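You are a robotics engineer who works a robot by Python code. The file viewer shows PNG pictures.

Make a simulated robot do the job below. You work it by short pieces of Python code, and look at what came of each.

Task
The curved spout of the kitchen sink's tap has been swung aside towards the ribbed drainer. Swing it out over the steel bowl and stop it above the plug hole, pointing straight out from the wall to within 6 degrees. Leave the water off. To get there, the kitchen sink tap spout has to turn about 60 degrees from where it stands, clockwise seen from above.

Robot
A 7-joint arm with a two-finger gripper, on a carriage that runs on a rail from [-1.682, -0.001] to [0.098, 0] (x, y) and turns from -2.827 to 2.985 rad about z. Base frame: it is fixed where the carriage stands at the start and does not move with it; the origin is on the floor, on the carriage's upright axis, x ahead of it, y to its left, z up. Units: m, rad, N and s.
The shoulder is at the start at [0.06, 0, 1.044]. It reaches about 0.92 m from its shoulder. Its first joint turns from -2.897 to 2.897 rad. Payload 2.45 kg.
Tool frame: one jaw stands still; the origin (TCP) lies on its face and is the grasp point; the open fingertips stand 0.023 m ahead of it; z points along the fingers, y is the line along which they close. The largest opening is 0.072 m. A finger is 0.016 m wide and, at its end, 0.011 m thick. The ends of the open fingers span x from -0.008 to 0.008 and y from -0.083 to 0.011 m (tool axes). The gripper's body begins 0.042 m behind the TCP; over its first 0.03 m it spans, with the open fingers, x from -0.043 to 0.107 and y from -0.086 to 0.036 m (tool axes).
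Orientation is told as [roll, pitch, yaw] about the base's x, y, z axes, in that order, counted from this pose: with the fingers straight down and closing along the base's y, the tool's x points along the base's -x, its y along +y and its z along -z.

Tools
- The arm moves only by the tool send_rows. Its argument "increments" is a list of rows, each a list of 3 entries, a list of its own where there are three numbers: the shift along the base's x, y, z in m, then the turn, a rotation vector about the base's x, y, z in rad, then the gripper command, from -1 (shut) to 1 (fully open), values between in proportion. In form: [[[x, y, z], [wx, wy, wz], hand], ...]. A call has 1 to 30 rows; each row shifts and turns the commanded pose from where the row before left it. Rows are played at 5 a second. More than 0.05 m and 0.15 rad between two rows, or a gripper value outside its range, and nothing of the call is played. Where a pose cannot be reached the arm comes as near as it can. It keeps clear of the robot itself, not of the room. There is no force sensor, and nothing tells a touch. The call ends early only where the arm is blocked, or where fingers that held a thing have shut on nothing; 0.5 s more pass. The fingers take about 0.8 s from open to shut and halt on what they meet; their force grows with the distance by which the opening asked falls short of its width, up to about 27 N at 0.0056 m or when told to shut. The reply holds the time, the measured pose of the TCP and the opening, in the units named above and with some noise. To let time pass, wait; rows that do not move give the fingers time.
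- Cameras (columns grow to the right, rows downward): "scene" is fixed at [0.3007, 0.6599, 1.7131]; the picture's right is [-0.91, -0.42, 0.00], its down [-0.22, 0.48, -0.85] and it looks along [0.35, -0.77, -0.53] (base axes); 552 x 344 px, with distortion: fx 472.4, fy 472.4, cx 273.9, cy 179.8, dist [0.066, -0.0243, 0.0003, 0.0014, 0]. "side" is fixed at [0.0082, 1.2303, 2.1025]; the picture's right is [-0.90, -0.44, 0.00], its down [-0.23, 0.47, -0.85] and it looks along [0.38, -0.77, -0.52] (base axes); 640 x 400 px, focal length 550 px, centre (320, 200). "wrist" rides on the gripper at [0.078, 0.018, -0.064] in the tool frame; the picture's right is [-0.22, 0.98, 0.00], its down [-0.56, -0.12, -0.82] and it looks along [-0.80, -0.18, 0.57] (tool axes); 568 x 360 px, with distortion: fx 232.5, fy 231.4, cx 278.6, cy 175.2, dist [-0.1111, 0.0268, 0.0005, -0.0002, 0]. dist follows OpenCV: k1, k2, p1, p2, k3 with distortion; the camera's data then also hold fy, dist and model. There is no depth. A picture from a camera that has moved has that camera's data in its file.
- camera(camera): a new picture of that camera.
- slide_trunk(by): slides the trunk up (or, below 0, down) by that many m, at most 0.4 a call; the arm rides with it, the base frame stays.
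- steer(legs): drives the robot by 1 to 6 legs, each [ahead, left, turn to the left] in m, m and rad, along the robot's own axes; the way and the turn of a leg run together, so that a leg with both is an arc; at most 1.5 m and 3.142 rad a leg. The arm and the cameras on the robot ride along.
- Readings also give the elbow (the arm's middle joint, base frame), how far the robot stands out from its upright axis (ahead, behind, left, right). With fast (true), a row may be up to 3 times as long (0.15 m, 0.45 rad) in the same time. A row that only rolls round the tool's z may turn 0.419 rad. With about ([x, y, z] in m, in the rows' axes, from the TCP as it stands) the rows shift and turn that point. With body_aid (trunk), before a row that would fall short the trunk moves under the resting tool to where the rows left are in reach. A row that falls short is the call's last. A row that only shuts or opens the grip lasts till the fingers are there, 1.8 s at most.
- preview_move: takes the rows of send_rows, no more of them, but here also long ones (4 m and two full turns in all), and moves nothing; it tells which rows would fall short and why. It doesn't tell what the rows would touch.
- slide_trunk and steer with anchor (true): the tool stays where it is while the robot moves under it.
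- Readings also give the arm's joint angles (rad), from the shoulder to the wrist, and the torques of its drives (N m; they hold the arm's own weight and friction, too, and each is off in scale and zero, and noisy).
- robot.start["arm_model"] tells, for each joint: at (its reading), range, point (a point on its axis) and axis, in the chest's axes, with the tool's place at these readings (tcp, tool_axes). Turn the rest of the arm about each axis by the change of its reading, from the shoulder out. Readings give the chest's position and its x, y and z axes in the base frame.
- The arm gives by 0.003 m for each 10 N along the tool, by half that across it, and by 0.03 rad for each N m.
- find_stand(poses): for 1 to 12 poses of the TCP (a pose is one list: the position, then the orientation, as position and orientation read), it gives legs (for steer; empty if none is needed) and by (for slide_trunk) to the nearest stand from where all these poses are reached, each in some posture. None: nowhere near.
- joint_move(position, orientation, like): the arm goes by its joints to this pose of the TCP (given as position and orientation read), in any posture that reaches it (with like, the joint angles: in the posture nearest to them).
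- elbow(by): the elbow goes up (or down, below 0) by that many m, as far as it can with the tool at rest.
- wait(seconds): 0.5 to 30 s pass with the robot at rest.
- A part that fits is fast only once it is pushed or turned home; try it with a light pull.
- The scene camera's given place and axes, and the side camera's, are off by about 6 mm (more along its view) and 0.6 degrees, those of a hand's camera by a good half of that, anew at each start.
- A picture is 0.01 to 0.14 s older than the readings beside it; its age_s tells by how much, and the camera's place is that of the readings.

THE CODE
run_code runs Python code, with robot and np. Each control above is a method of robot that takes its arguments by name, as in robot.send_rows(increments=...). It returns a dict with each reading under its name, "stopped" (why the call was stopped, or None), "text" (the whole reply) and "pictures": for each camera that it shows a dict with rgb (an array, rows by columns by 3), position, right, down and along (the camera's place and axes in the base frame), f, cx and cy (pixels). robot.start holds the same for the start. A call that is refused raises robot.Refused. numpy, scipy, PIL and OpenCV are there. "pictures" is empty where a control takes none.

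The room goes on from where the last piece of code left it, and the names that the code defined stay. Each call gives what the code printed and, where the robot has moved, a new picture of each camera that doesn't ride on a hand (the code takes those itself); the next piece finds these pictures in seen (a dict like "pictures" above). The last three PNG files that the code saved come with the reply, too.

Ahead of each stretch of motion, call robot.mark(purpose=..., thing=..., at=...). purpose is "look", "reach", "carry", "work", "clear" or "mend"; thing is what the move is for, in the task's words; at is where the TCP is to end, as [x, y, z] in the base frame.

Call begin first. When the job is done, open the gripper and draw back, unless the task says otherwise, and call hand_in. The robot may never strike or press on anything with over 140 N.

Request:
begin()

```text
The code runs in /workdir/runs/start0.
t: 0.0
position: [0.3018, -0.1812, 1.3803]
orientation: [0.001, 0.003, -0.001]
finger_gap: 0.072
joint angles: [0.25, -0.117, -0.332, 1.454, -0.85, 2.257, -1.4]
joint torques: [-0.27, -6.52, 0.52, -7.62, -0.13, -0.19, 0.02]
elbow: [0.0463, -0.0073, 1.4528]
trunk travel left (down, up): [-0.527, 0.063]
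robot x, y, heading: [0.0003, -0.0009, -0.002]
stands out: [0.356, 1.892, 0.229, 0.267]
chest position: [0.0006, -0.0005, 1.0441]
chest axes: [[1.0, 0.0, 0.0], [0.0, 1.0, 0.0], [0.0, 0.0, 1.0]]
at 0 s; pictures: scene, side
```

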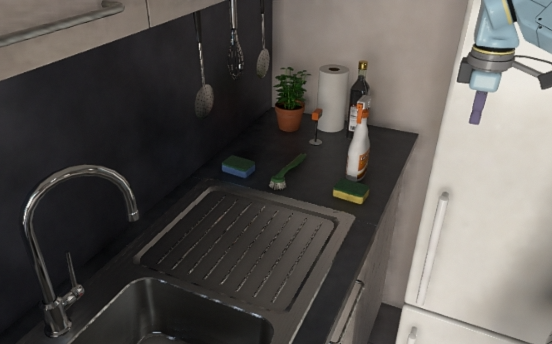

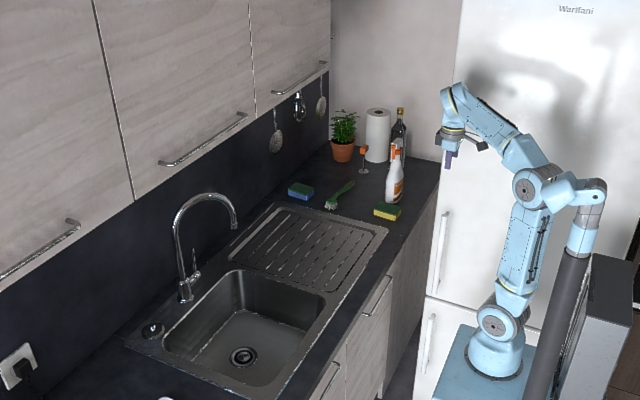

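```python
from PIL import Image
import cv2
s=robot.start
print(s.keys())
print(s['arm_model'])
print(s['text'])
P={}
for c in ['scene','side','wrist']:
    r=robot.camera(camera=c)
    p=r['pictures'][c]
    P[c]=p
    print(c,{k:v for k,v in p.items() if k!='rgb'})
    im=Image.fromarray(p['rgb'])
    im.resize((im.width*2,im.height*2),Image.LANCZOS).save(f'{c}0.png')
```

```text
dict_keys(['stopped', 'text', 't', 'position', 'orientation', 'finger_gap', 'joint angles', 'joint torques', 'elbow', 'trunk travel left (down, up)', 'robot x, y, heading', 'stands out', 'chest position', 'chest axes', 'pictures', 'arm_model'])
{'at': [0.24993, -0.11659, -0.33231, 1.45421, -0.85067, 2.25601, -1.40045], 'range': [[-2.86234, 2.86234], [-1.46608, 2.05949], [-2.56563, 2.56563], [0.03491, 2.56563], [-2.86234, 2.86234], [-2.86234, 2.86234], [-3.00197, 3.00197]], 'point': [[0.06, 0.0, -0.1684], [0.06, 0.0, 0.0], [0.0463, 0.0035, 0.1209], [0.046, -0.0093, 0.4073], [0.122, -0.0619, 0.4679], [0.3006, -0.1811, 0.5175], [0.3007, -0.1811, 0.4475]], 'axis': [[0.0, 0.0, -1.0], [0.2473, 0.9689, 0.0], [-0.1128, 0.0288, 0.9932], [0.5476, 0.8359, 0.038], [0.8103, -0.5411, 0.2248], [0.8537, 0.1465, -0.4997], [0.0006, 0.0, -1.0]], 'slides': [False, False, False, False, False, False, False], 'tcp': [0.3007, -0.1811, 0.3359], 'tool_axes': [[-1.0, 0.0003, -0.0006], [0.0003, 1.0, 0.0], [0.0006, 0.0, -1.0]]}
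t: 0.0
position: [0.3018, -0.1812, 1.3803]
orientation: [0.001, 0.003, -0.001]
finger_gap: 0.072
joint angles: [0.25, -0.117, -0.332, 1.454, -0.85, 2.257, -1.4]
joint torques: [-0.27, -6.52, 0.52, -7.62, -0.13, -0.19, 0.02]
elbow: [0.0463, -0.0073, 1.4528]
trunk travel left (down, up): [-0.527, 0.063]
robot x, y, heading: [0.0003, -0.0009, -0.002]
stands out: [0.356, 1.892, 0.229, 0.267]
chest position: [0.0006, -0.0005, 1.0441]
chest axes: [[1.0, 0.0, 0.0], [0.0, 1.0, 0.0], [0.0, 0.0, 1.0]]
scene {'position': array([0.3007, 0.6599, 1.7131]), 'right': array([-0.9086, -0.4177,  0.    ]), 'down': array([-0.2209,  0.4805, -0.8487]), 'along': array([ 0.3545, -0.7711, -0.5288]), 'f': 472.4, 'cx': 273.9, 'cy': 179.8, 'fy': 472.4, 'dist': array([ 0.066 , -0.0243,  0.0003,  0.0014,  0.    ]), 'model': 'radial', 'age_s': 0.096}
side {'position': array([0.0082, 1.2303, 2.1025]), 'right': array([-0.8981, -0.4398,  0.    ]), 'down': array([-0.2295,  0.4687, -0.853 ]), 'along': array([ 0.3752, -0.7661, -0.5219]), 'f': 549.5, 'cx': 320.0, 'cy': 200.0, 'age_s': 0.053}
wrist {'position': array([ 0.2218, -0.1646,  1.4436]), 'right': array([ 2.173e-01,  9.761e-01, -8.000e-04]), 'down': array([ 0.5605, -0.1241,  0.8188]), 'along': array([ 0.7991, -0.1783, -0.5741]), 'f': 232.5, 'cx': 278.6, 'cy': 175.2, 'fy': 231.4, 'dist': array([-0.1111,  0.0268,  0.0005, -0.0002,  0.    ]), 'model': 'radial', 'age_s': 0.019}
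at 0 s; pictures: scene0.png, side0.png, wrist0.png
```

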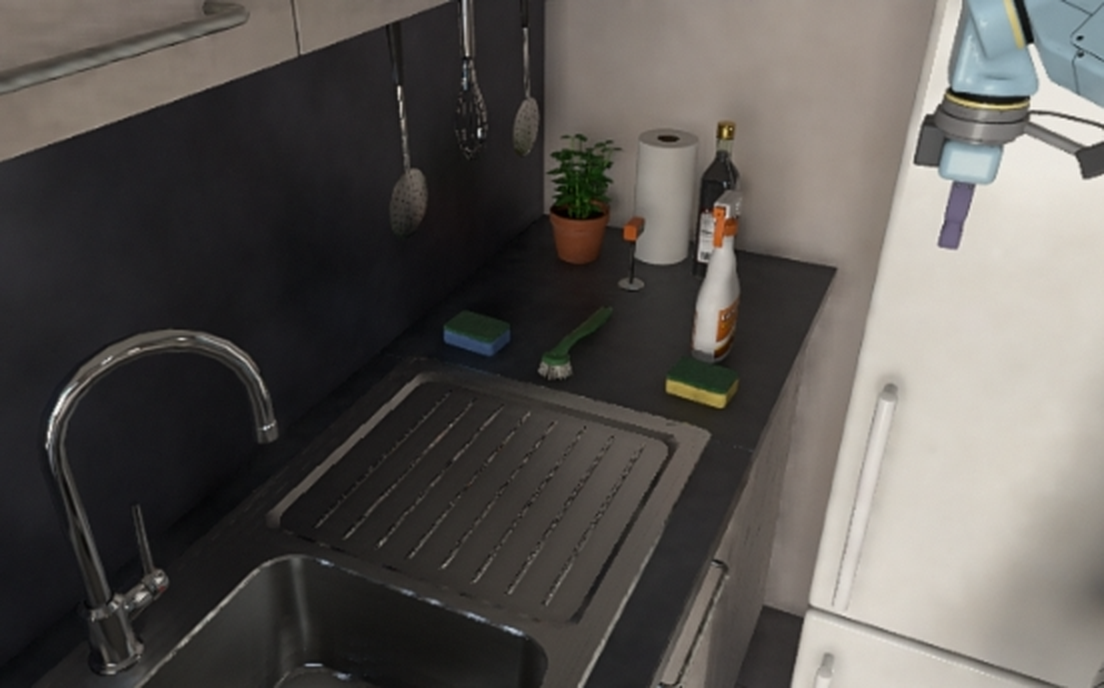

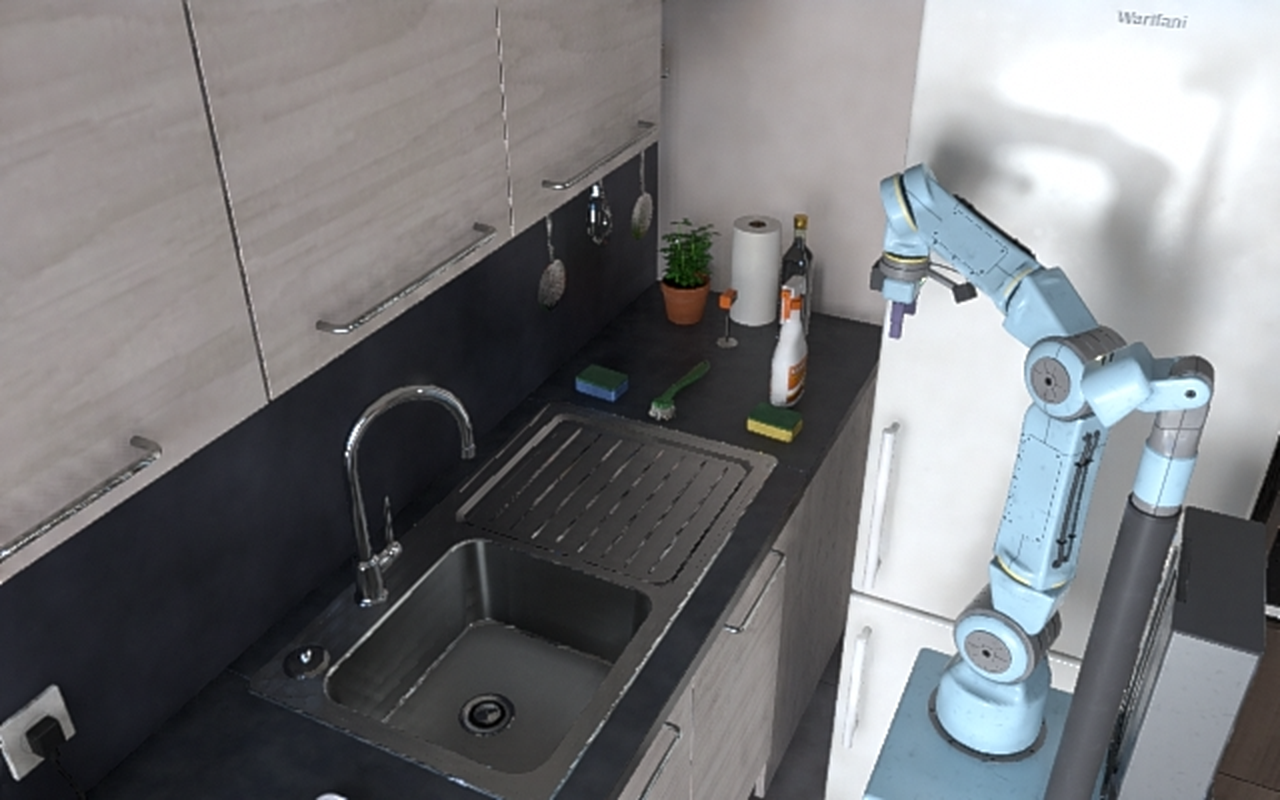

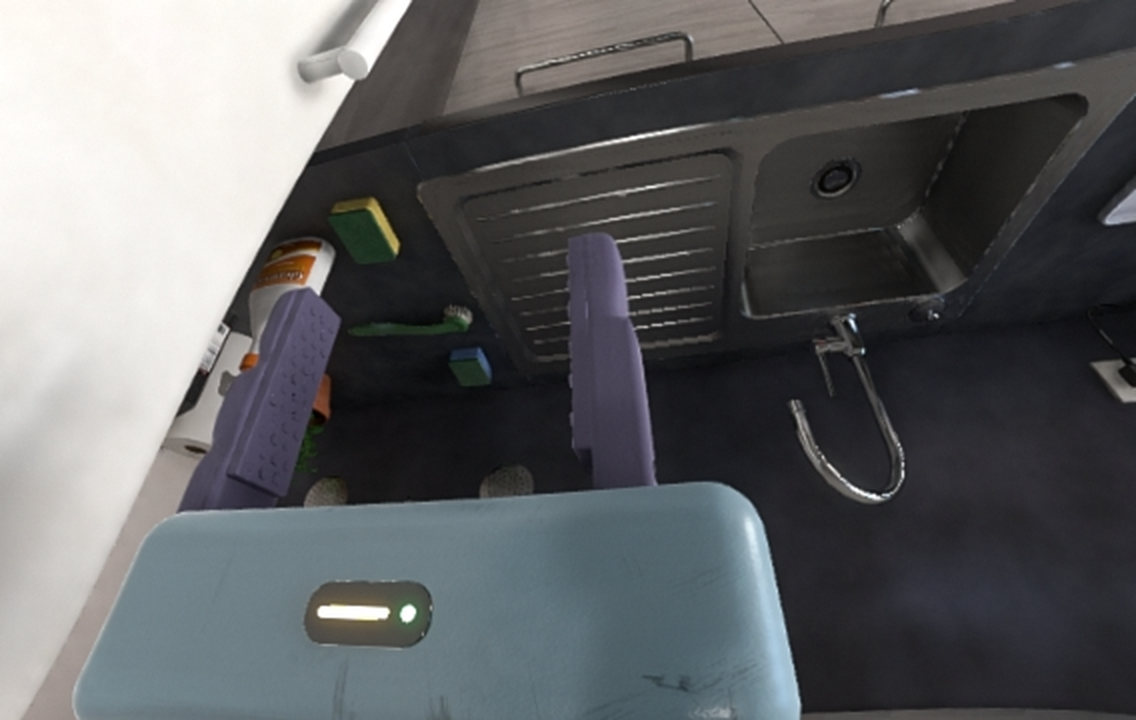

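```python
def grab(c,n=6):
    ims=[]
    for i in range(n):
        p=robot.camera(camera=c)['pictures'][c]; ims.append(p['rgb'].astype(float))
    p=dict(p); p['rgb']=np.mean(ims,0); return p
from PIL import ImageDraw
def crop(p,box,k,name,g=0.7,marks=(),step=10):
    a=(np.clip(p['rgb']/255.,0,1)**g*255).astype(np.uint8)
    x0,y0,x1,y1=box
    im=Image.fromarray(a[y0:y1,x0:x1]).resize(((x1-x0)*k,(y1-y0)*k),Image.BICUBIC)
    d=ImageDraw.Draw(im)
    for x in range((x0//step+1)*step,x1,step):
        X=(x-x0+.5)*k; d.line([X,0,X,8],fill='yellow'); d.text((X-8,9),str(x),fill='yellow')
    for y in range((y0//step+1)*step,y1,step):
        Y=(y-y0+.5)*k; d.line([0,Y,8,Y],fill='yellow'); d.text((10,Y-5),str(y),fill='yellow')
    for m in marks:
        X=(m[0]-x0+.5)*k;Y=(m[1]-y0+.5)*k
        d.ellipse([X-1.5,Y-1.5,X+1.5,Y+1.5],fill='red')
    im.save(name)
P={c:grab(c) for c in ['scene','side','wrist']}
crop(P['scene'],(10,150,160,344),6,'a.png')
crop(P['side'],(135,180,275,380),6,'b.png')
crop(P['wrist'],(375,65,485,265),6,'c.png')
```

```text
at 0 s; pictures: a.png, b.png, c.png
```

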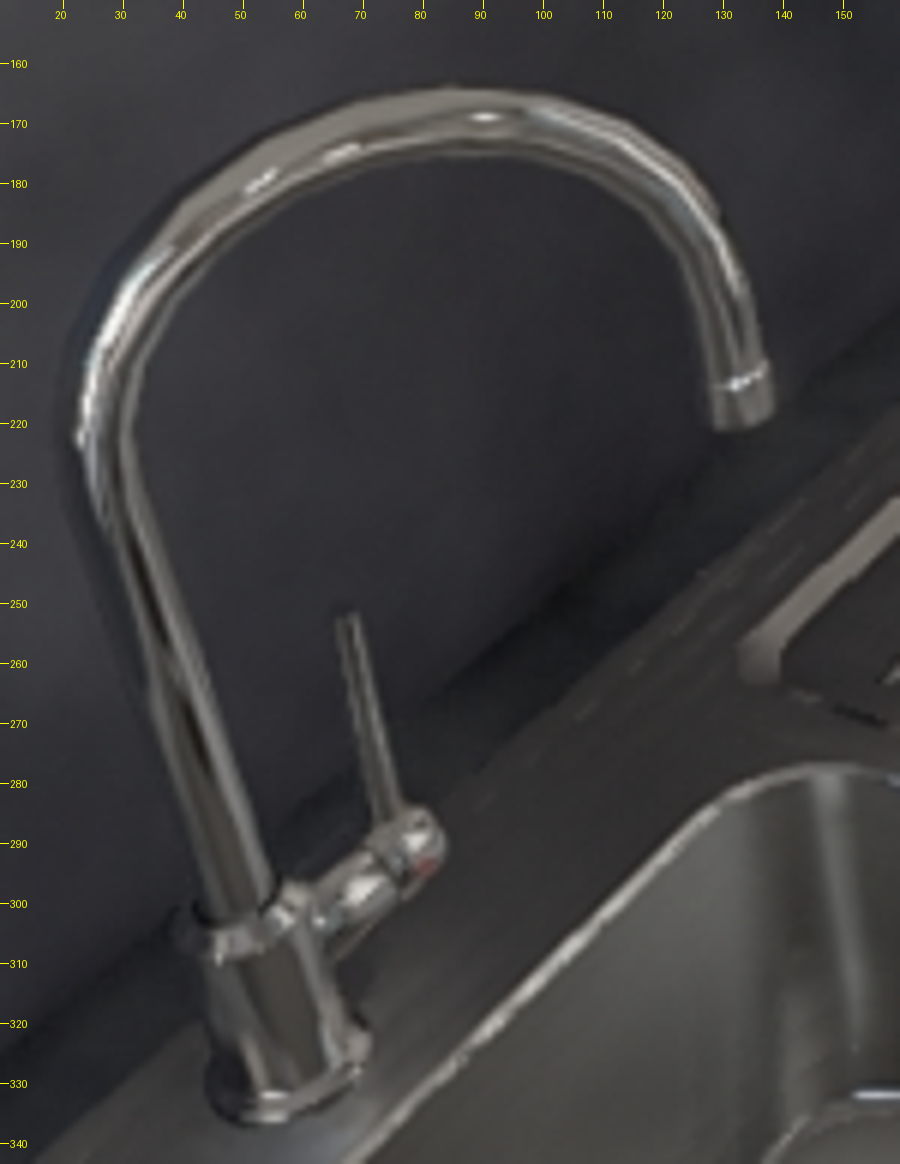

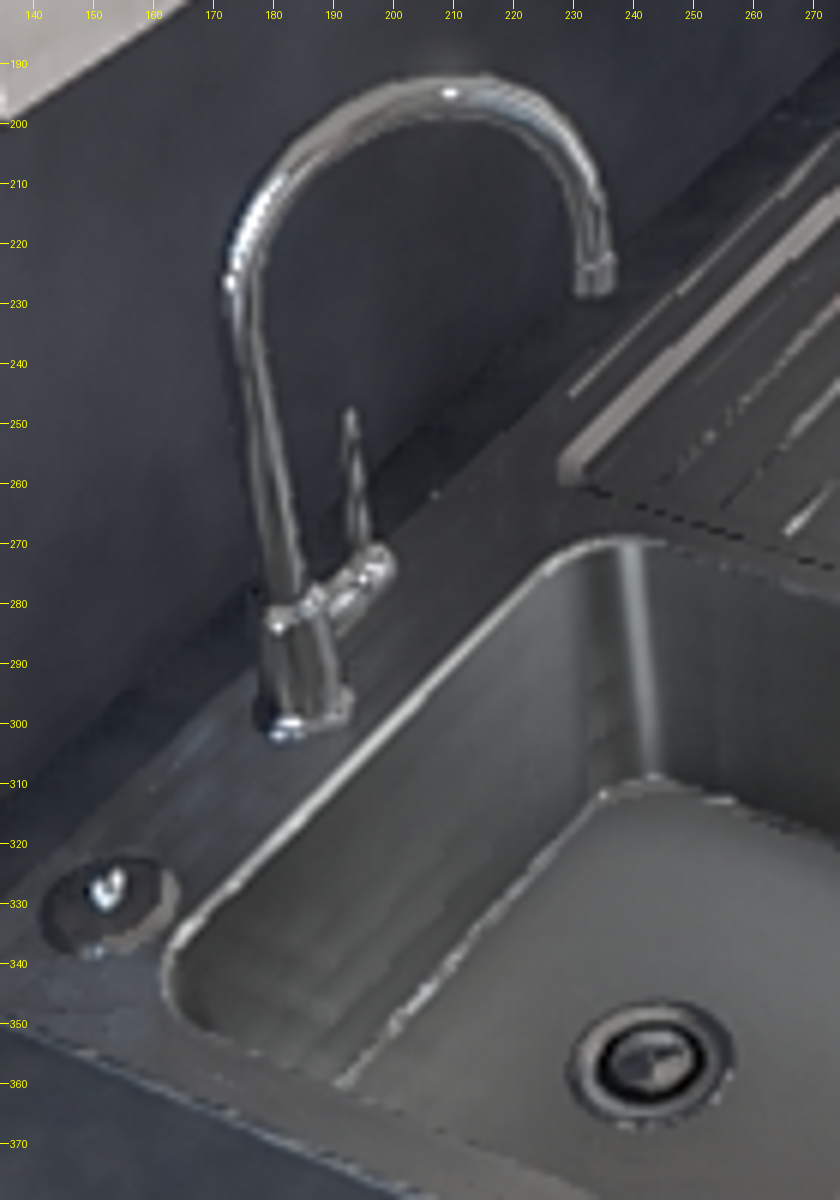

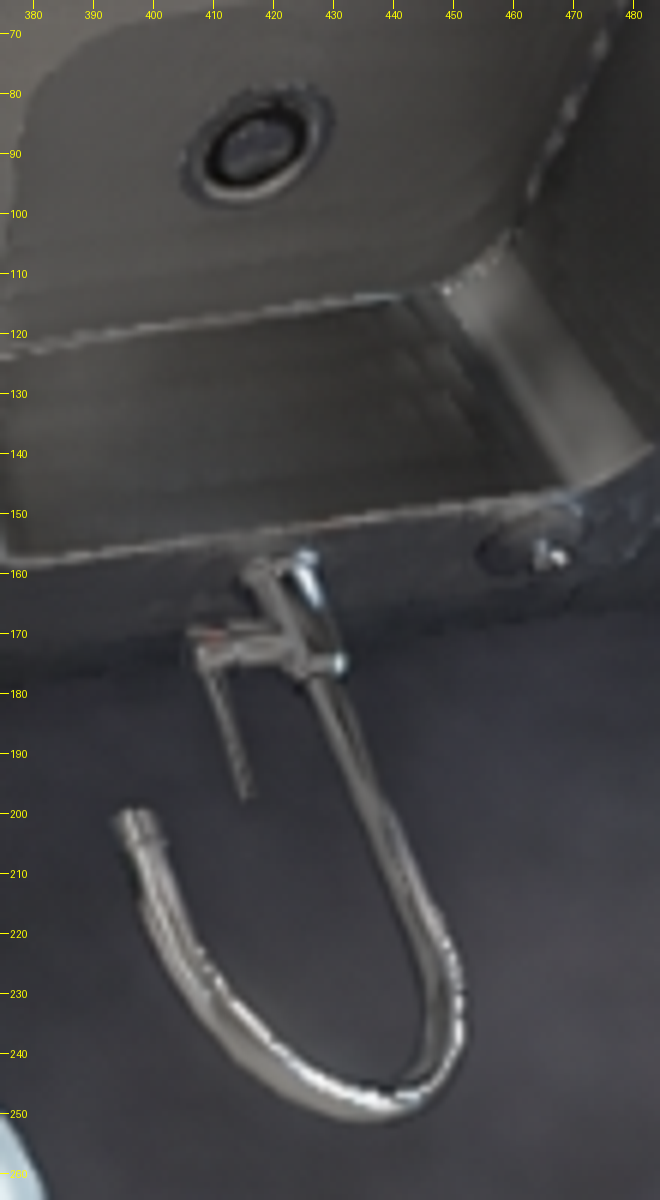

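```python
def KD(p):
    K=np.array([[p['f'],0,p['cx']],[0,p.get('fy',p['f']),p['cy']],[0,0,1.]])
    return K,np.array(p.get('dist',np.zeros(5)),float)
def Rm(p): return np.array([p['right'],p['down'],p['along']],float)
def ray(p,uv):
    K,D=KD(p)
    n=cv2.undistortPointsIter(np.array([[uv]],float),K,D,None,None,(3,100,1e-10))[0,0]
    d=Rm(p).T@np.array([n[0],n[1],1]); return np.array(p['position'],float),d/np.linalg.norm(d)
def proj(p,X):
    K,D=KD(p); X=np.atleast_2d(X)
    Xc=(X-p['position'])@Rm(p).T
    return cv2.projectPoints(Xc,np.zeros(3),np.zeros(3),K,D)[0][:,0]
def tri(obs):
    A=np.zeros((3,3));b=np.zeros(3)
    for p,uv in obs:
        o,d=ray(p,uv);M=np.eye(3)-np.outer(d,d);A+=M;b+=M@o
    X=np.linalg.solve(A,b)
    return X,[np.round(proj(p,X)[0]-uv,1) for p,uv in obs]
def onz(p,uv,z):
    o,d=ray(p,uv);return o+d*(z-o[2])/d[2]
np.set_printoptions(precision=4,suppress=True)
pts={'nozzle':dict(scene=(133.5,218.5),side=(233.7,227),wrist=(396.7,200.5)),
'base':dict(scene=(57.5,327.5),side=(185,297.5),wrist=(421,160.5)),
'bodytop':dict(scene=(50,301),side=(182,279.5),wrist=(427,175.5)),
'levertip':dict(scene=(67.3,252.5),side=(192.7,247.8),wrist=(415.7,197.5)),
'plug':dict(side=(243,356.5),wrist=(417.3,89)),
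'knob':dict(side=(152.7,329),wrist=(463,155)),
}
for k,v in pts.items():
    print(k,*tri([(P[c],uv) for c,uv in v.items()]))
crop(P['wrist'],(190,0,568,210),3,'a.png',step=20)
crop(P['side'],(100,180,420,400),4,'b.png',step=20)
crop(P['scene'],(100,120,430,344),4,'c.png',step=20)
```

```text
nozzle [0.8955 0.0539 1.1158] [array([3.2, 1.6]), array([-1.5,  0.2]), array([-0. ,  1.5])]
base [0.9914 0.2202 0.9149] [array([4.8, 2. ]), array([-1.8,  0.4]), array([0. , 1.9])]
bodytop [0.9926 0.2176 0.9864] [array([4.8, 3.1]), array([-1.5,  0.5]), array([-0.1,  2.5])]
levertip [0.9907 0.1514 1.0666] [array([4.3, 1.5]), array([-1.8,  0.5]), array([0.1, 1.6])]
plug [0.7819 0.2155 0.7424] [array([0.2, 0.2]), array([-0. ,  0.3])]
knob [0.9816 0.3746 0.9157] [array([0.5, 0.9]), array([-0.1,  0.8])]
at 0 s; pictures: a.png, b.png, c.png
```

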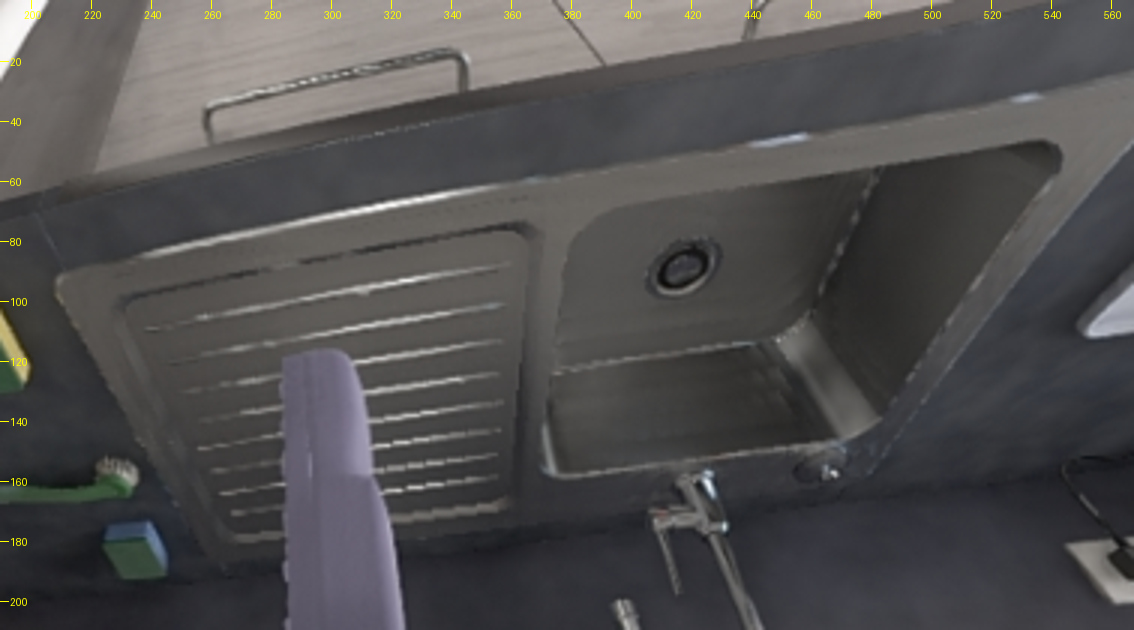

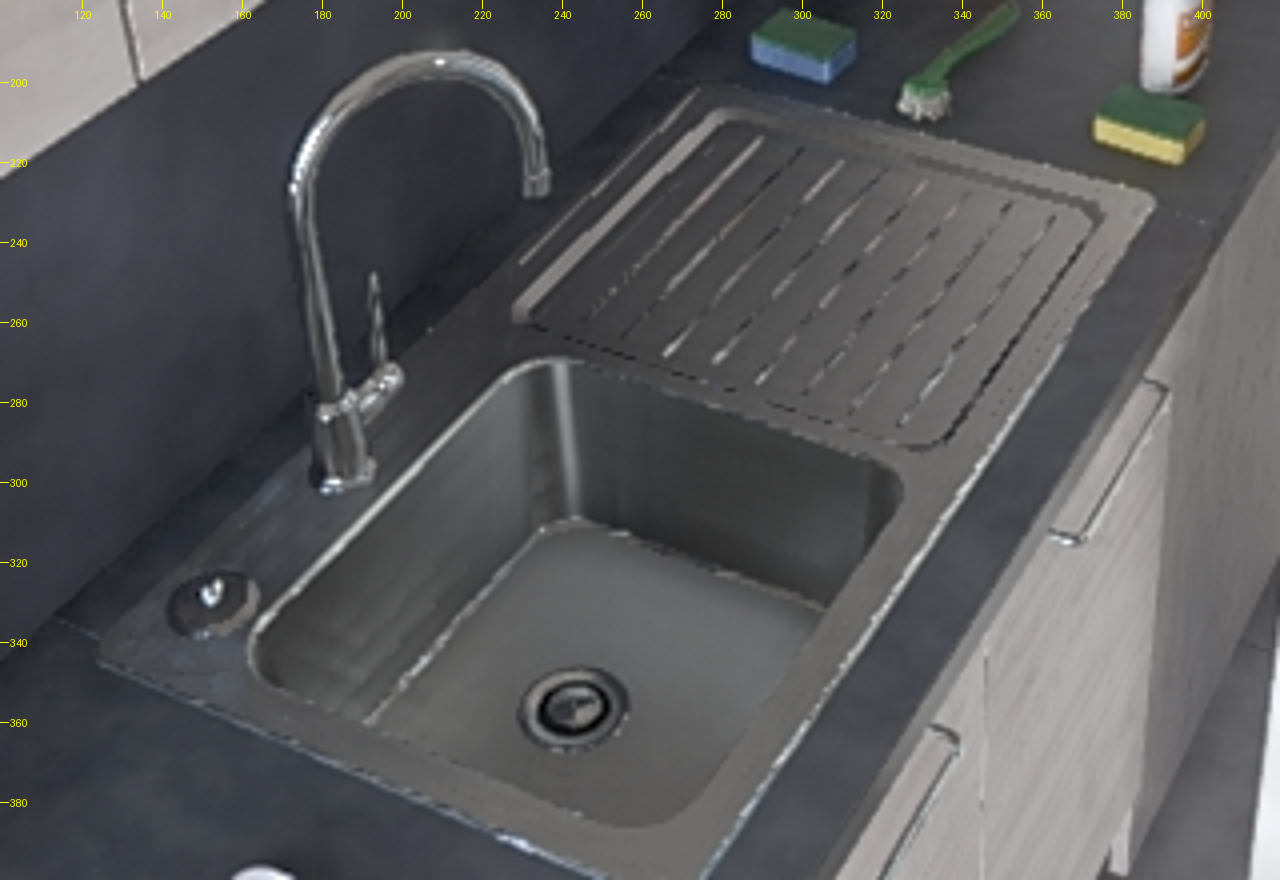

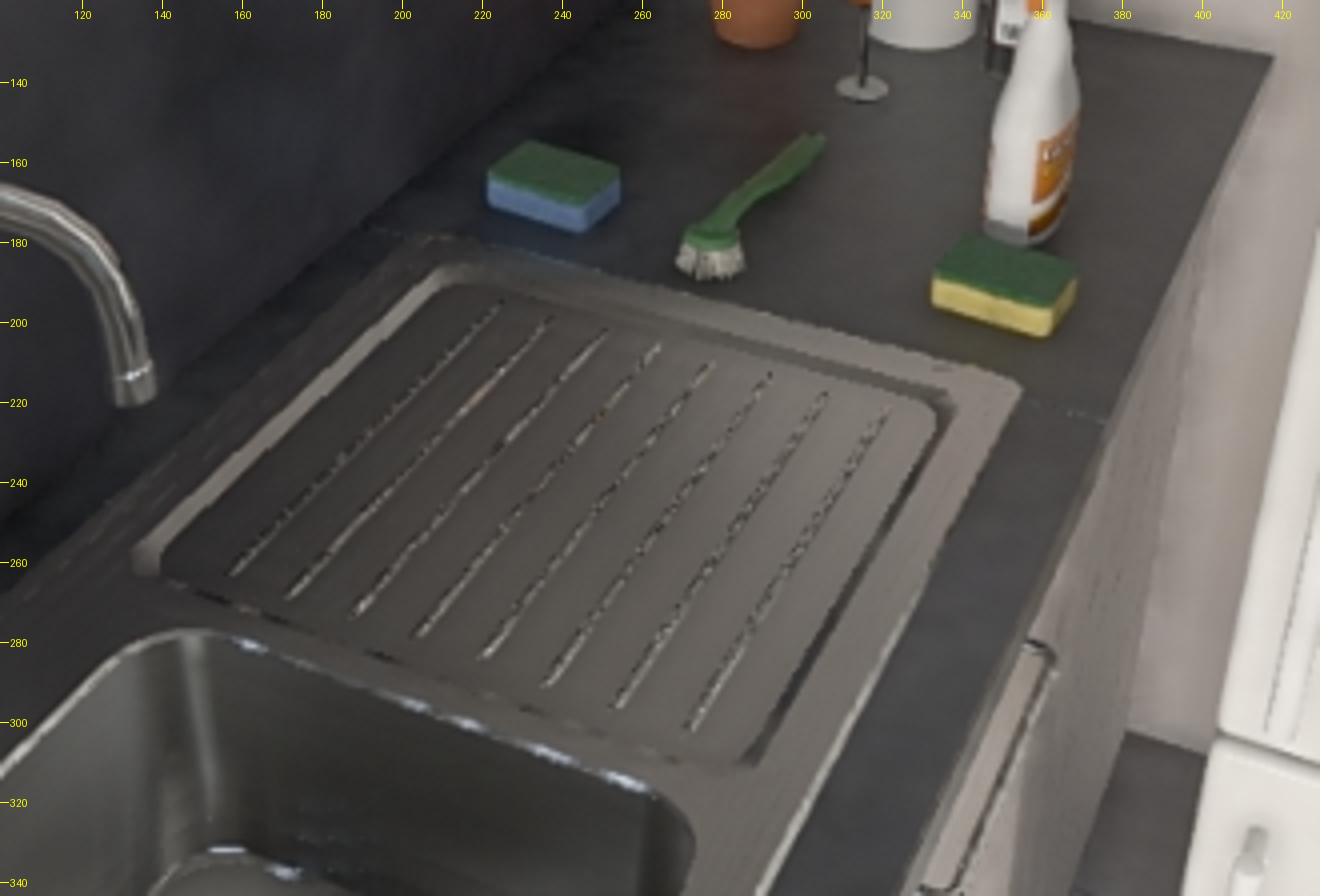

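```python
crop(P['scene'],(430,20,552,220),5,'a.png')
crop(P['side'],(415,100,505,230),8,'b.png')
crop(P['wrist'],(110,0,290,210),5,'c.png')
tcp=np.array(s['position'])
for c in ['scene','side']:
    print(c,proj(P[c],np.array([tcp+[0,0.0055,-0.023],tcp+[0,-0.0775,-0.023]])))
for c,l in dict(side=[(387.5,231),(340,302),(309,350),(277,395.5)],wrist=[(240,84),(300,71),(448,46.5),(531,32.3)],scene=[(354.5,217),(312,300),(289.5,341)]).items():
    print(c,'front edge',[onz(P[c],u,0.912)[:2] for u in l])
for c,l in dict(side=[(226,274.3),(196,303),(173.3,327)],wrist=[(380,158),(420,153),(462,147.5)],scene=[(130,282.5),(91,321),(69,343)]).items():
    print(c,'bowl back edge',[onz(P[c],u,0.912)[:2] for u in l])
```

```text
scene [[473.9343 122.5123]
 [478.3709 105.2592]]
side [[443.6473 168.374 ]
 [451.085  156.5642]]
side front edge [array([ 0.5344, -0.4273]), array([0.5331, 0.0138]), array([0.5296, 0.2376]), array([0.533 , 0.4155])]
wrist front edge [array([ 0.5376, -0.3374]), array([ 0.5351, -0.1808]), array([0.5344, 0.1699]), array([0.5338, 0.3484])]
scene front edge [array([ 0.5464, -0.4224]), array([ 0.5439, -0.0758]), array([0.5461, 0.0494])]
side bowl back edge [array([0.9382, 0.058 ]), array([0.9421, 0.2193]), array([0.9386, 0.3356])]
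wrist bowl back edge [array([0.9342, 0.0578]), array([0.9347, 0.2026]), array([0.9336, 0.3539])]
scene bowl back edge [array([0.9553, 0.0509]), array([0.9555, 0.177 ]), array([0.9551, 0.2389])]
at 0 s; pictures: a.png, b.png, c.png
```

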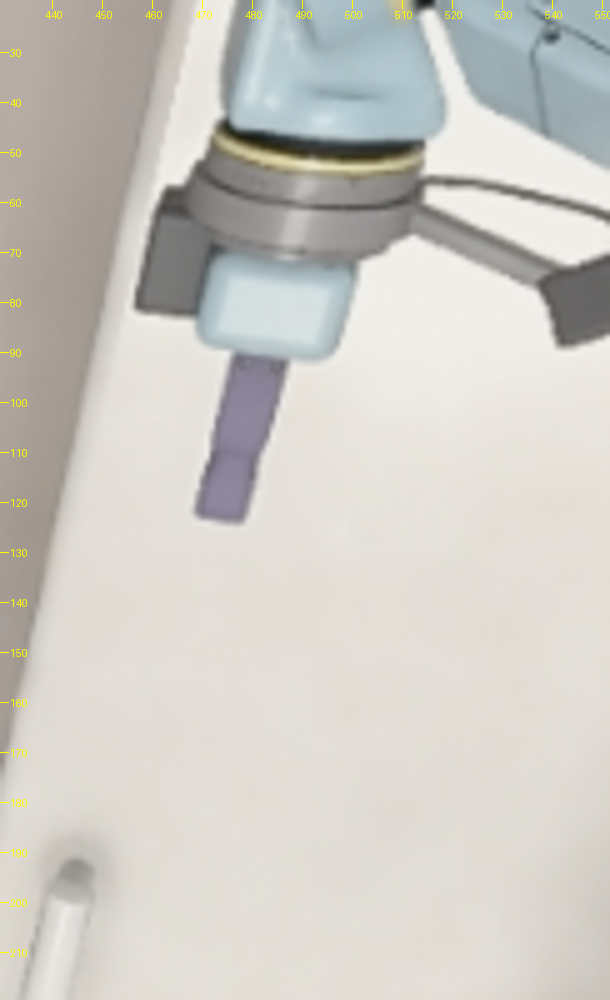

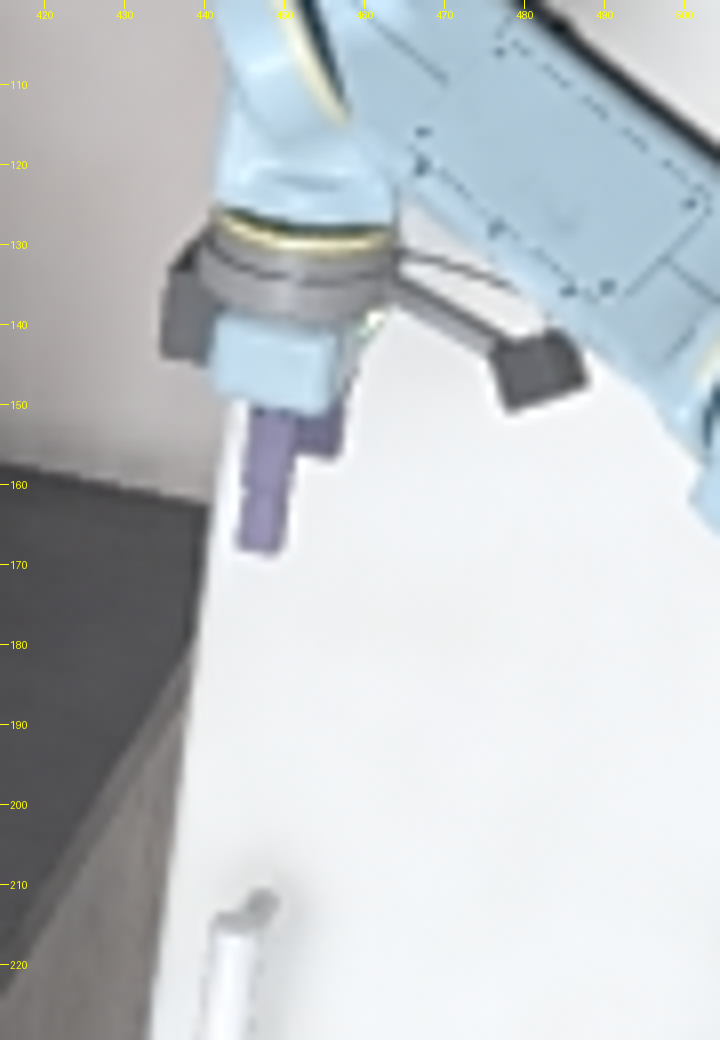

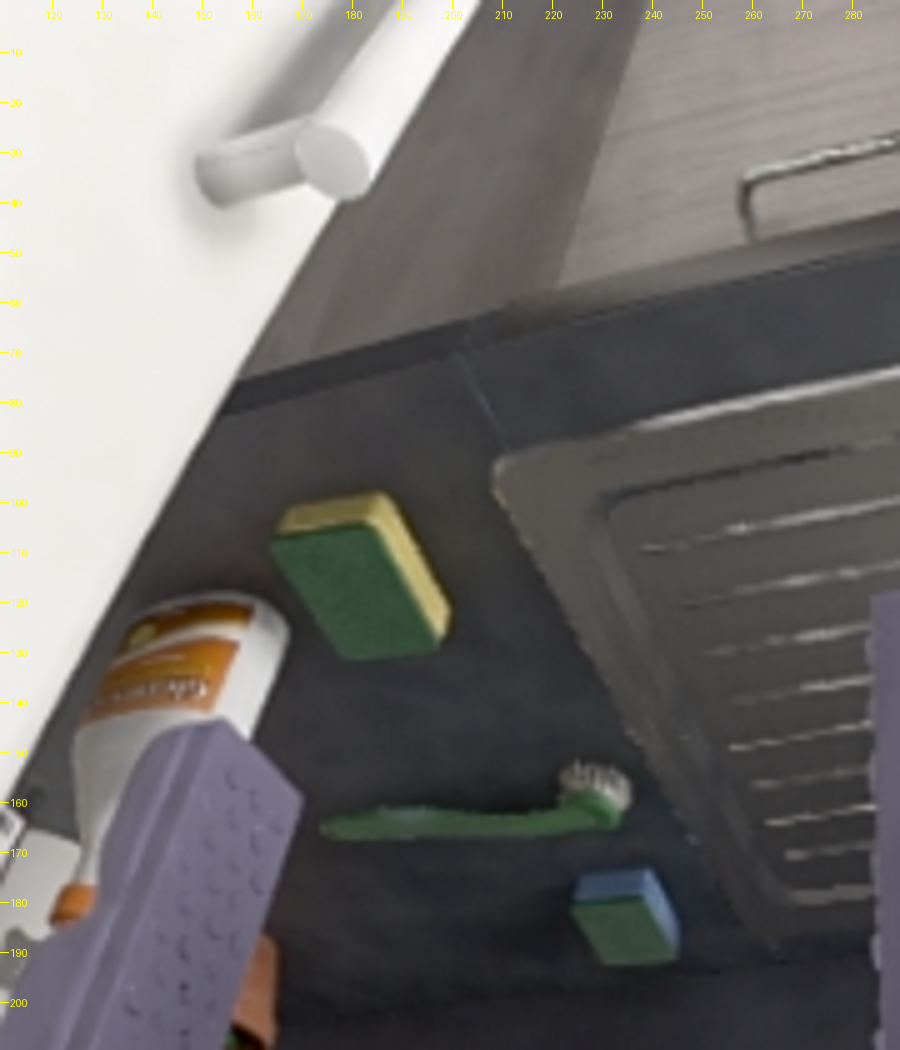

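```python
from scipy.optimize import least_squares
from scipy.spatial.transform import Rotation as Ro
pts.update({
'fh':dict(scene=(443.5,197.5),side=(443.7,214.5),wrist=(176,32)),
'sc':dict(scene=(354.3,215.5),side=(387.7,229),wrist=(209,92)),
'ch':dict(scene=(362,283),side=(390.5,277.5),wrist=(258.3,35.5)),
'sp1':dict(scene=(361.5,196),side=(394.5,215.5),wrist=(183,104.3)),
'bl1':dict(scene=(244.5,171),side=(306,195.3),wrist=(238.5,179)),
'br':dict(scene=(303.5,154),side=(352.5,180.8),wrist=(174.5,165.3)),
})
known={'scene':[(tcp+[0,0.009,-0.022],(473,123))],'side':[(tcp+[0,0.009,-0.022],(446.6,168.3)),(tcp+[0,-0.073,-0.022],(454.2,156.5))]}
cl={'scene':[(49,297),(39.5,265),(30,238),(26,222),(28,207),(35,194),(45,184),(60,175),(75,170.6),(88,169.5),(100,170.8),(112,175.6),(121,183),(127.5,192),(131,203),(132.5,211)],
'side':[(182,275),(178.5,255),(175,235),(174.3,225),(176.3,217),(181,210),(190,202),(200,197),(210,195.5),(220,197.3),(228,203),(232,210),(233.3,218)],
'wrist':[(429,181),(437,200),(444,217),(448,230),(448,239),(444,246),(436,248.3),(425,245.5),(415,238),(407,228),(401.5,217),(398.3,207)]}
def adj(p,d):
    q=dict(p); R=Ro.from_rotvec(d[3:]).as_matrix()
    q['position']=p['position']+d[:3]
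    for k in ['right','down','along']: q[k]=R@p[k]
    return q
def spout(m,th=None,n=60):
    x0,y0,t,r,zc,ae,L=m
    if th is not None:t=th
    u=np.array([-np.cos(t),-np.sin(t),0]);z=np.array([0,0,1.]);o=np.array([x0,y0,0])
    l=[o+z*h for h in np.linspace(0.96,zc,10)[:-1]]
    l+=[o+u*r*(1-np.cos(a))+z*(zc+r*np.sin(a)) for a in np.linspace(0,ae,n)]
    e=l[-1];d=u*np.sin(ae)+z*np.cos(ae)
    l+=[e+d*L*k for k in (.5,1)]
    return np.array(l)
def dpoly(q,uv):
    a=q[:-1];b=q[1:];ab=b-a;t=np.clip(((uv-a)*ab).sum(1)/((ab**2).sum(1)+1e-12),0,1)
    v=uv-a-ab*t[:,None];d=np.linalg.norm(v,axis=1);i=d.argmin()
    return d[i]*np.sign(ab[i,0]*v[i,1]-ab[i,1]*v[i,0])
names=list(pts);cams=['scene','side','wrist']
X0=np.array([tri([(P[c],uv) for c,uv in pts[k].items()])[0] for k in names])
def res(v):
    C={c:adj(P[c],v[6*i:6*i+6]) for i,c in enumerate(cams)}
    m=v[18:25];X=v[25:].reshape(-1,3);r=[]
    for i,c in enumerate(cams):
        k=0.6 if c=='wrist' else 1
        r+=list(v[6*i:6*i+3]/(0.005*k))+list(v[6*i+3:6*i+6]/(0.007*k))
        q=proj(C[c],spout(m))
        r+=[dpoly(q,np.array(u))/0.7 for u in cl[c]]
        for Y,uv in known.get(c,[]): r+=list((proj(C[c],Y)[0]-uv)/0.8)
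    for k,Y in zip(names,X):
        for c,uv in pts[k].items(): r+=list((proj(C[c],Y)[0]-uv)/0.8)
    r+=list((spout(m)[-1]-X[0])/0.001)+list((X[1,:2]-m[:2])/0.001)+list((X[2,:2]-m[:2])/0.001)
    return np.array(r)
v0=np.r_[np.zeros(18),0.99,0.22,1.05,0.095,1.16,3.1,0.04,X0.ravel()]
sol=least_squares(res,v0,x_scale=0.01)
v=sol.x;print(np.sqrt(np.mean(sol.fun**2)));print(v[:18].reshape(3,6));m=v[18:25];print(m,np.degrees(m[[2,5]]))
print(np.sqrt(np.diag(np.linalg.inv(sol.jac.T@sol.jac)))[18:25])
for k,Y in zip(names,v[25:].reshape(-1,3)):print(k,Y)
C={c:adj(P[c],v[6*i:6*i+6]) for i,c in enumerate(cams)}
for c,l in dict(side=[(387.5,231),(340,302),(309,350),(277,395.5)],wrist=[(240,84),(300,71),(448,46.5),(531,32.3)],scene=[(354.5,217),(312,300),(289.5,341)]).items():
    print(c,'front edge',[onz(C[c],u,0.912)[:2] for u in l])
print('cupboard corner',tri([(C['scene'],(150,27.5)),(C['side'],(256,118))]))
print('cupboard handle',tri([(C['scene'],(121,7)),(C['side'],(246,116))]))
crop(P['scene'],(10,150,160,344),5,'a.png',marks=proj(C['scene'],spout(m)))
crop(P['side'],(135,180,275,380),5,'b.png',marks=proj(C['side'],spout(m)))
crop(P['wrist'],(375,65,485,265),5,'c.png',marks=proj(C['wrist'],spout(m)))
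```

```text
0.43316782032073003
[[-0.0022  0.001  -0.0046 -0.006   0.0074  0.0046]
 [ 0.0009  0.0001  0.0011  0.0018  0.0001  0.0053]
 [ 0.0007  0.0003  0.0005  0.0002 -0.0039 -0.0037]]
[0.9971 0.2179 1.0398 0.0949 1.1627 3.1052 0.0542] [ 59.5757 177.9144]
[0.004  0.0033 0.0088 0.0007 0.0034 0.0302 0.0039]
nozzle [0.9003 0.0531 1.1119]
base [0.9974 0.2188 0.9084]
bodytop [0.9973 0.218  0.9828]
levertip [0.9964 0.1522 1.0618]
plug [0.7919 0.218  0.737 ]
knob [0.9924 0.378  0.9124]
fh [ 0.325  -0.3378  1.0967]
sc [ 0.5445 -0.4285  0.9137]
ch [ 0.4691 -0.2734  0.821 ]
sp1 [ 0.5481 -0.5044  0.9338]
bl1 [ 0.9278 -0.4859  0.9325]
br [ 0.8132 -0.7087  0.9132]
side front edge [array([ 0.5431, -0.4197]), array([0.5398, 0.0199]), array([0.5353, 0.2432]), array([0.5379, 0.4207])]
wrist front edge [array([ 0.5407, -0.3388]), array([ 0.5388, -0.1816]), array([0.5395, 0.1702]), array([0.5395, 0.3493])]
scene front edge [array([ 0.5432, -0.425 ]), array([ 0.5385, -0.0765]), array([0.54  , 0.0489])]
cupboard corner (array([0.7623, 0.0928, 1.5279]), [array([-0.7,  0.4]), array([ 0.3, -0.2])])
cupboard handle (array([0.7282, 0.1858, 1.576 ]), [array([-1.6,  1.1]), array([ 0.8, -0.6])])
at 0 s; pictures: a.png, b.png, c.png
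```

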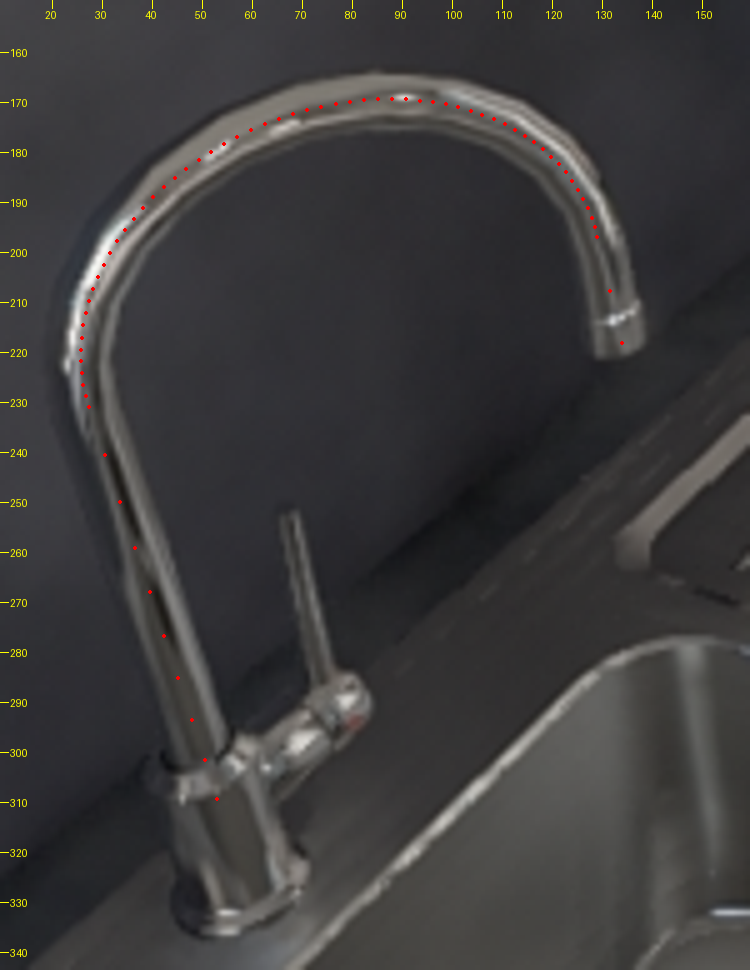

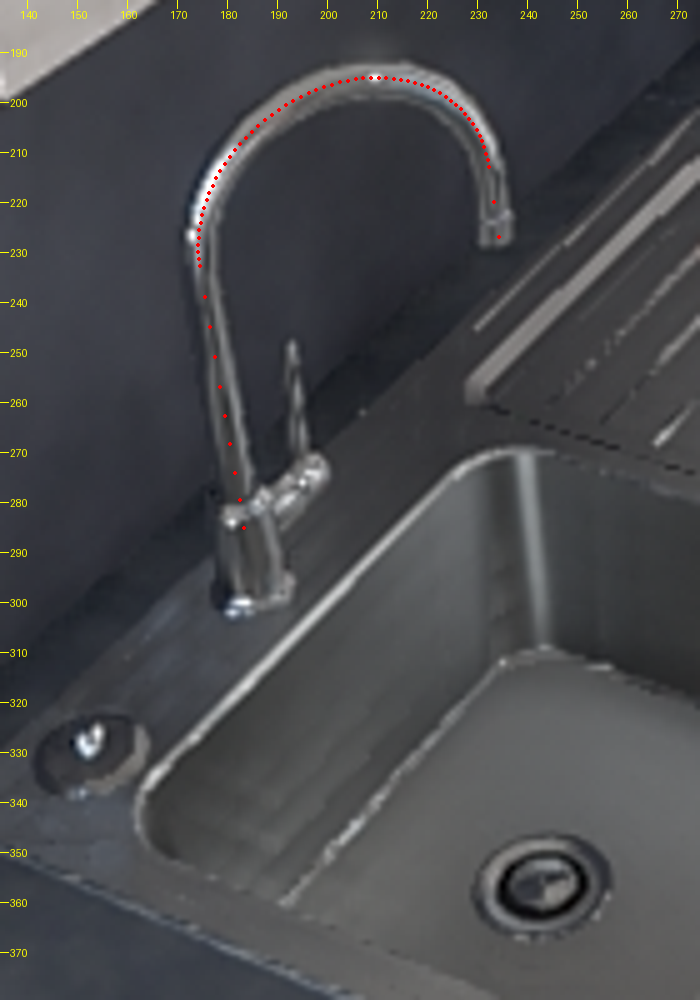

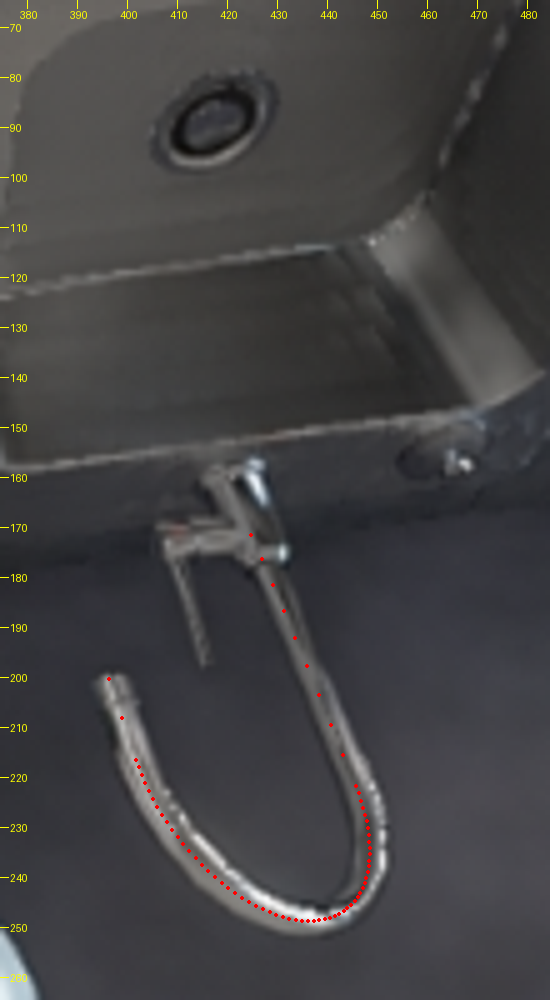

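```python
R0=np.diag([-1.,1,-1])
def Rof(o): return Ro.from_euler('xyz',o).as_matrix()@R0
piv=np.array([m[0],m[1],0]);th0=m[2];RR=0.190;zg=1.150
def legpt(th): return piv+np.array([-RR*np.cos(th),-RR*np.sin(th),zg])
def rows_from(poses,p,R,g):
    rows=[]
    for (q,Q) in poses:
        rows.append([[float(x) for x in q-p],[float(x) for x in Ro.from_matrix(Q@R.T).as_rotvec()],g]);p,R=q,Q
    return rows
def ease(n):
    t=np.arange(1,n+1)/n; w=np.minimum(1,np.minimum(t-.5/n,1-t+.5/n)/0.22+0.1);return np.cumsum(w)/w.sum()
def plan(yaw,pitch,back=0.085,n=19):
    Rg=Rof([0,np.radians(pitch),np.radians(yaw)])
    G=legpt(th0)+Rg[:,1]*0.010
    pre=G+Rg[:,1]*0.014-Rg[:,2]*back
    p0=np.array(s['position']);Rs=Rof(s['orientation'])
    rv=Ro.from_matrix(Rg@Rs.T).as_rotvec()
    c1=p0+(pre-p0)*0.33;c2=pre-Rg[:,2]*0.15
    A=[((1-t)**3*p0+3*(1-t)**2*t*c1+3*(1-t)*t*t*c2+t**3*pre,Ro.from_rotvec(rv*t).as_matrix()@Rs) for t in ease(n)]
    B=[(G,Rg)]
    for t in np.linspace(0,1,9)[1:]:
        Z=Ro.from_rotvec([0,0,-th0*t]).as_matrix();B.append((piv+Z@(G-piv),Z@Rg))
    return A,B,p0,Rs
for yaw,pitch in [(30,-75),(35,-80),(40,-75),(30,-65),(45,-85)]:
    A,B,p0,Rs=plan(yaw,pitch)
    r=robot.preview_move(increments=rows_from(A+B,p0,Rs,1))
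    print(yaw,pitch,r['text'],'\n')
print(r.keys())
```

```text
30 -75 every row is in reach 

35 -80 every row is in reach 

40 -75 every row is in reach 

30 -65 every row is in reach 

45 -85 every row is in reach 

dict_keys(['stopped', 'text', 'every row is in reach', 'pictures'])
at 0 s; pictures: scene, side
```

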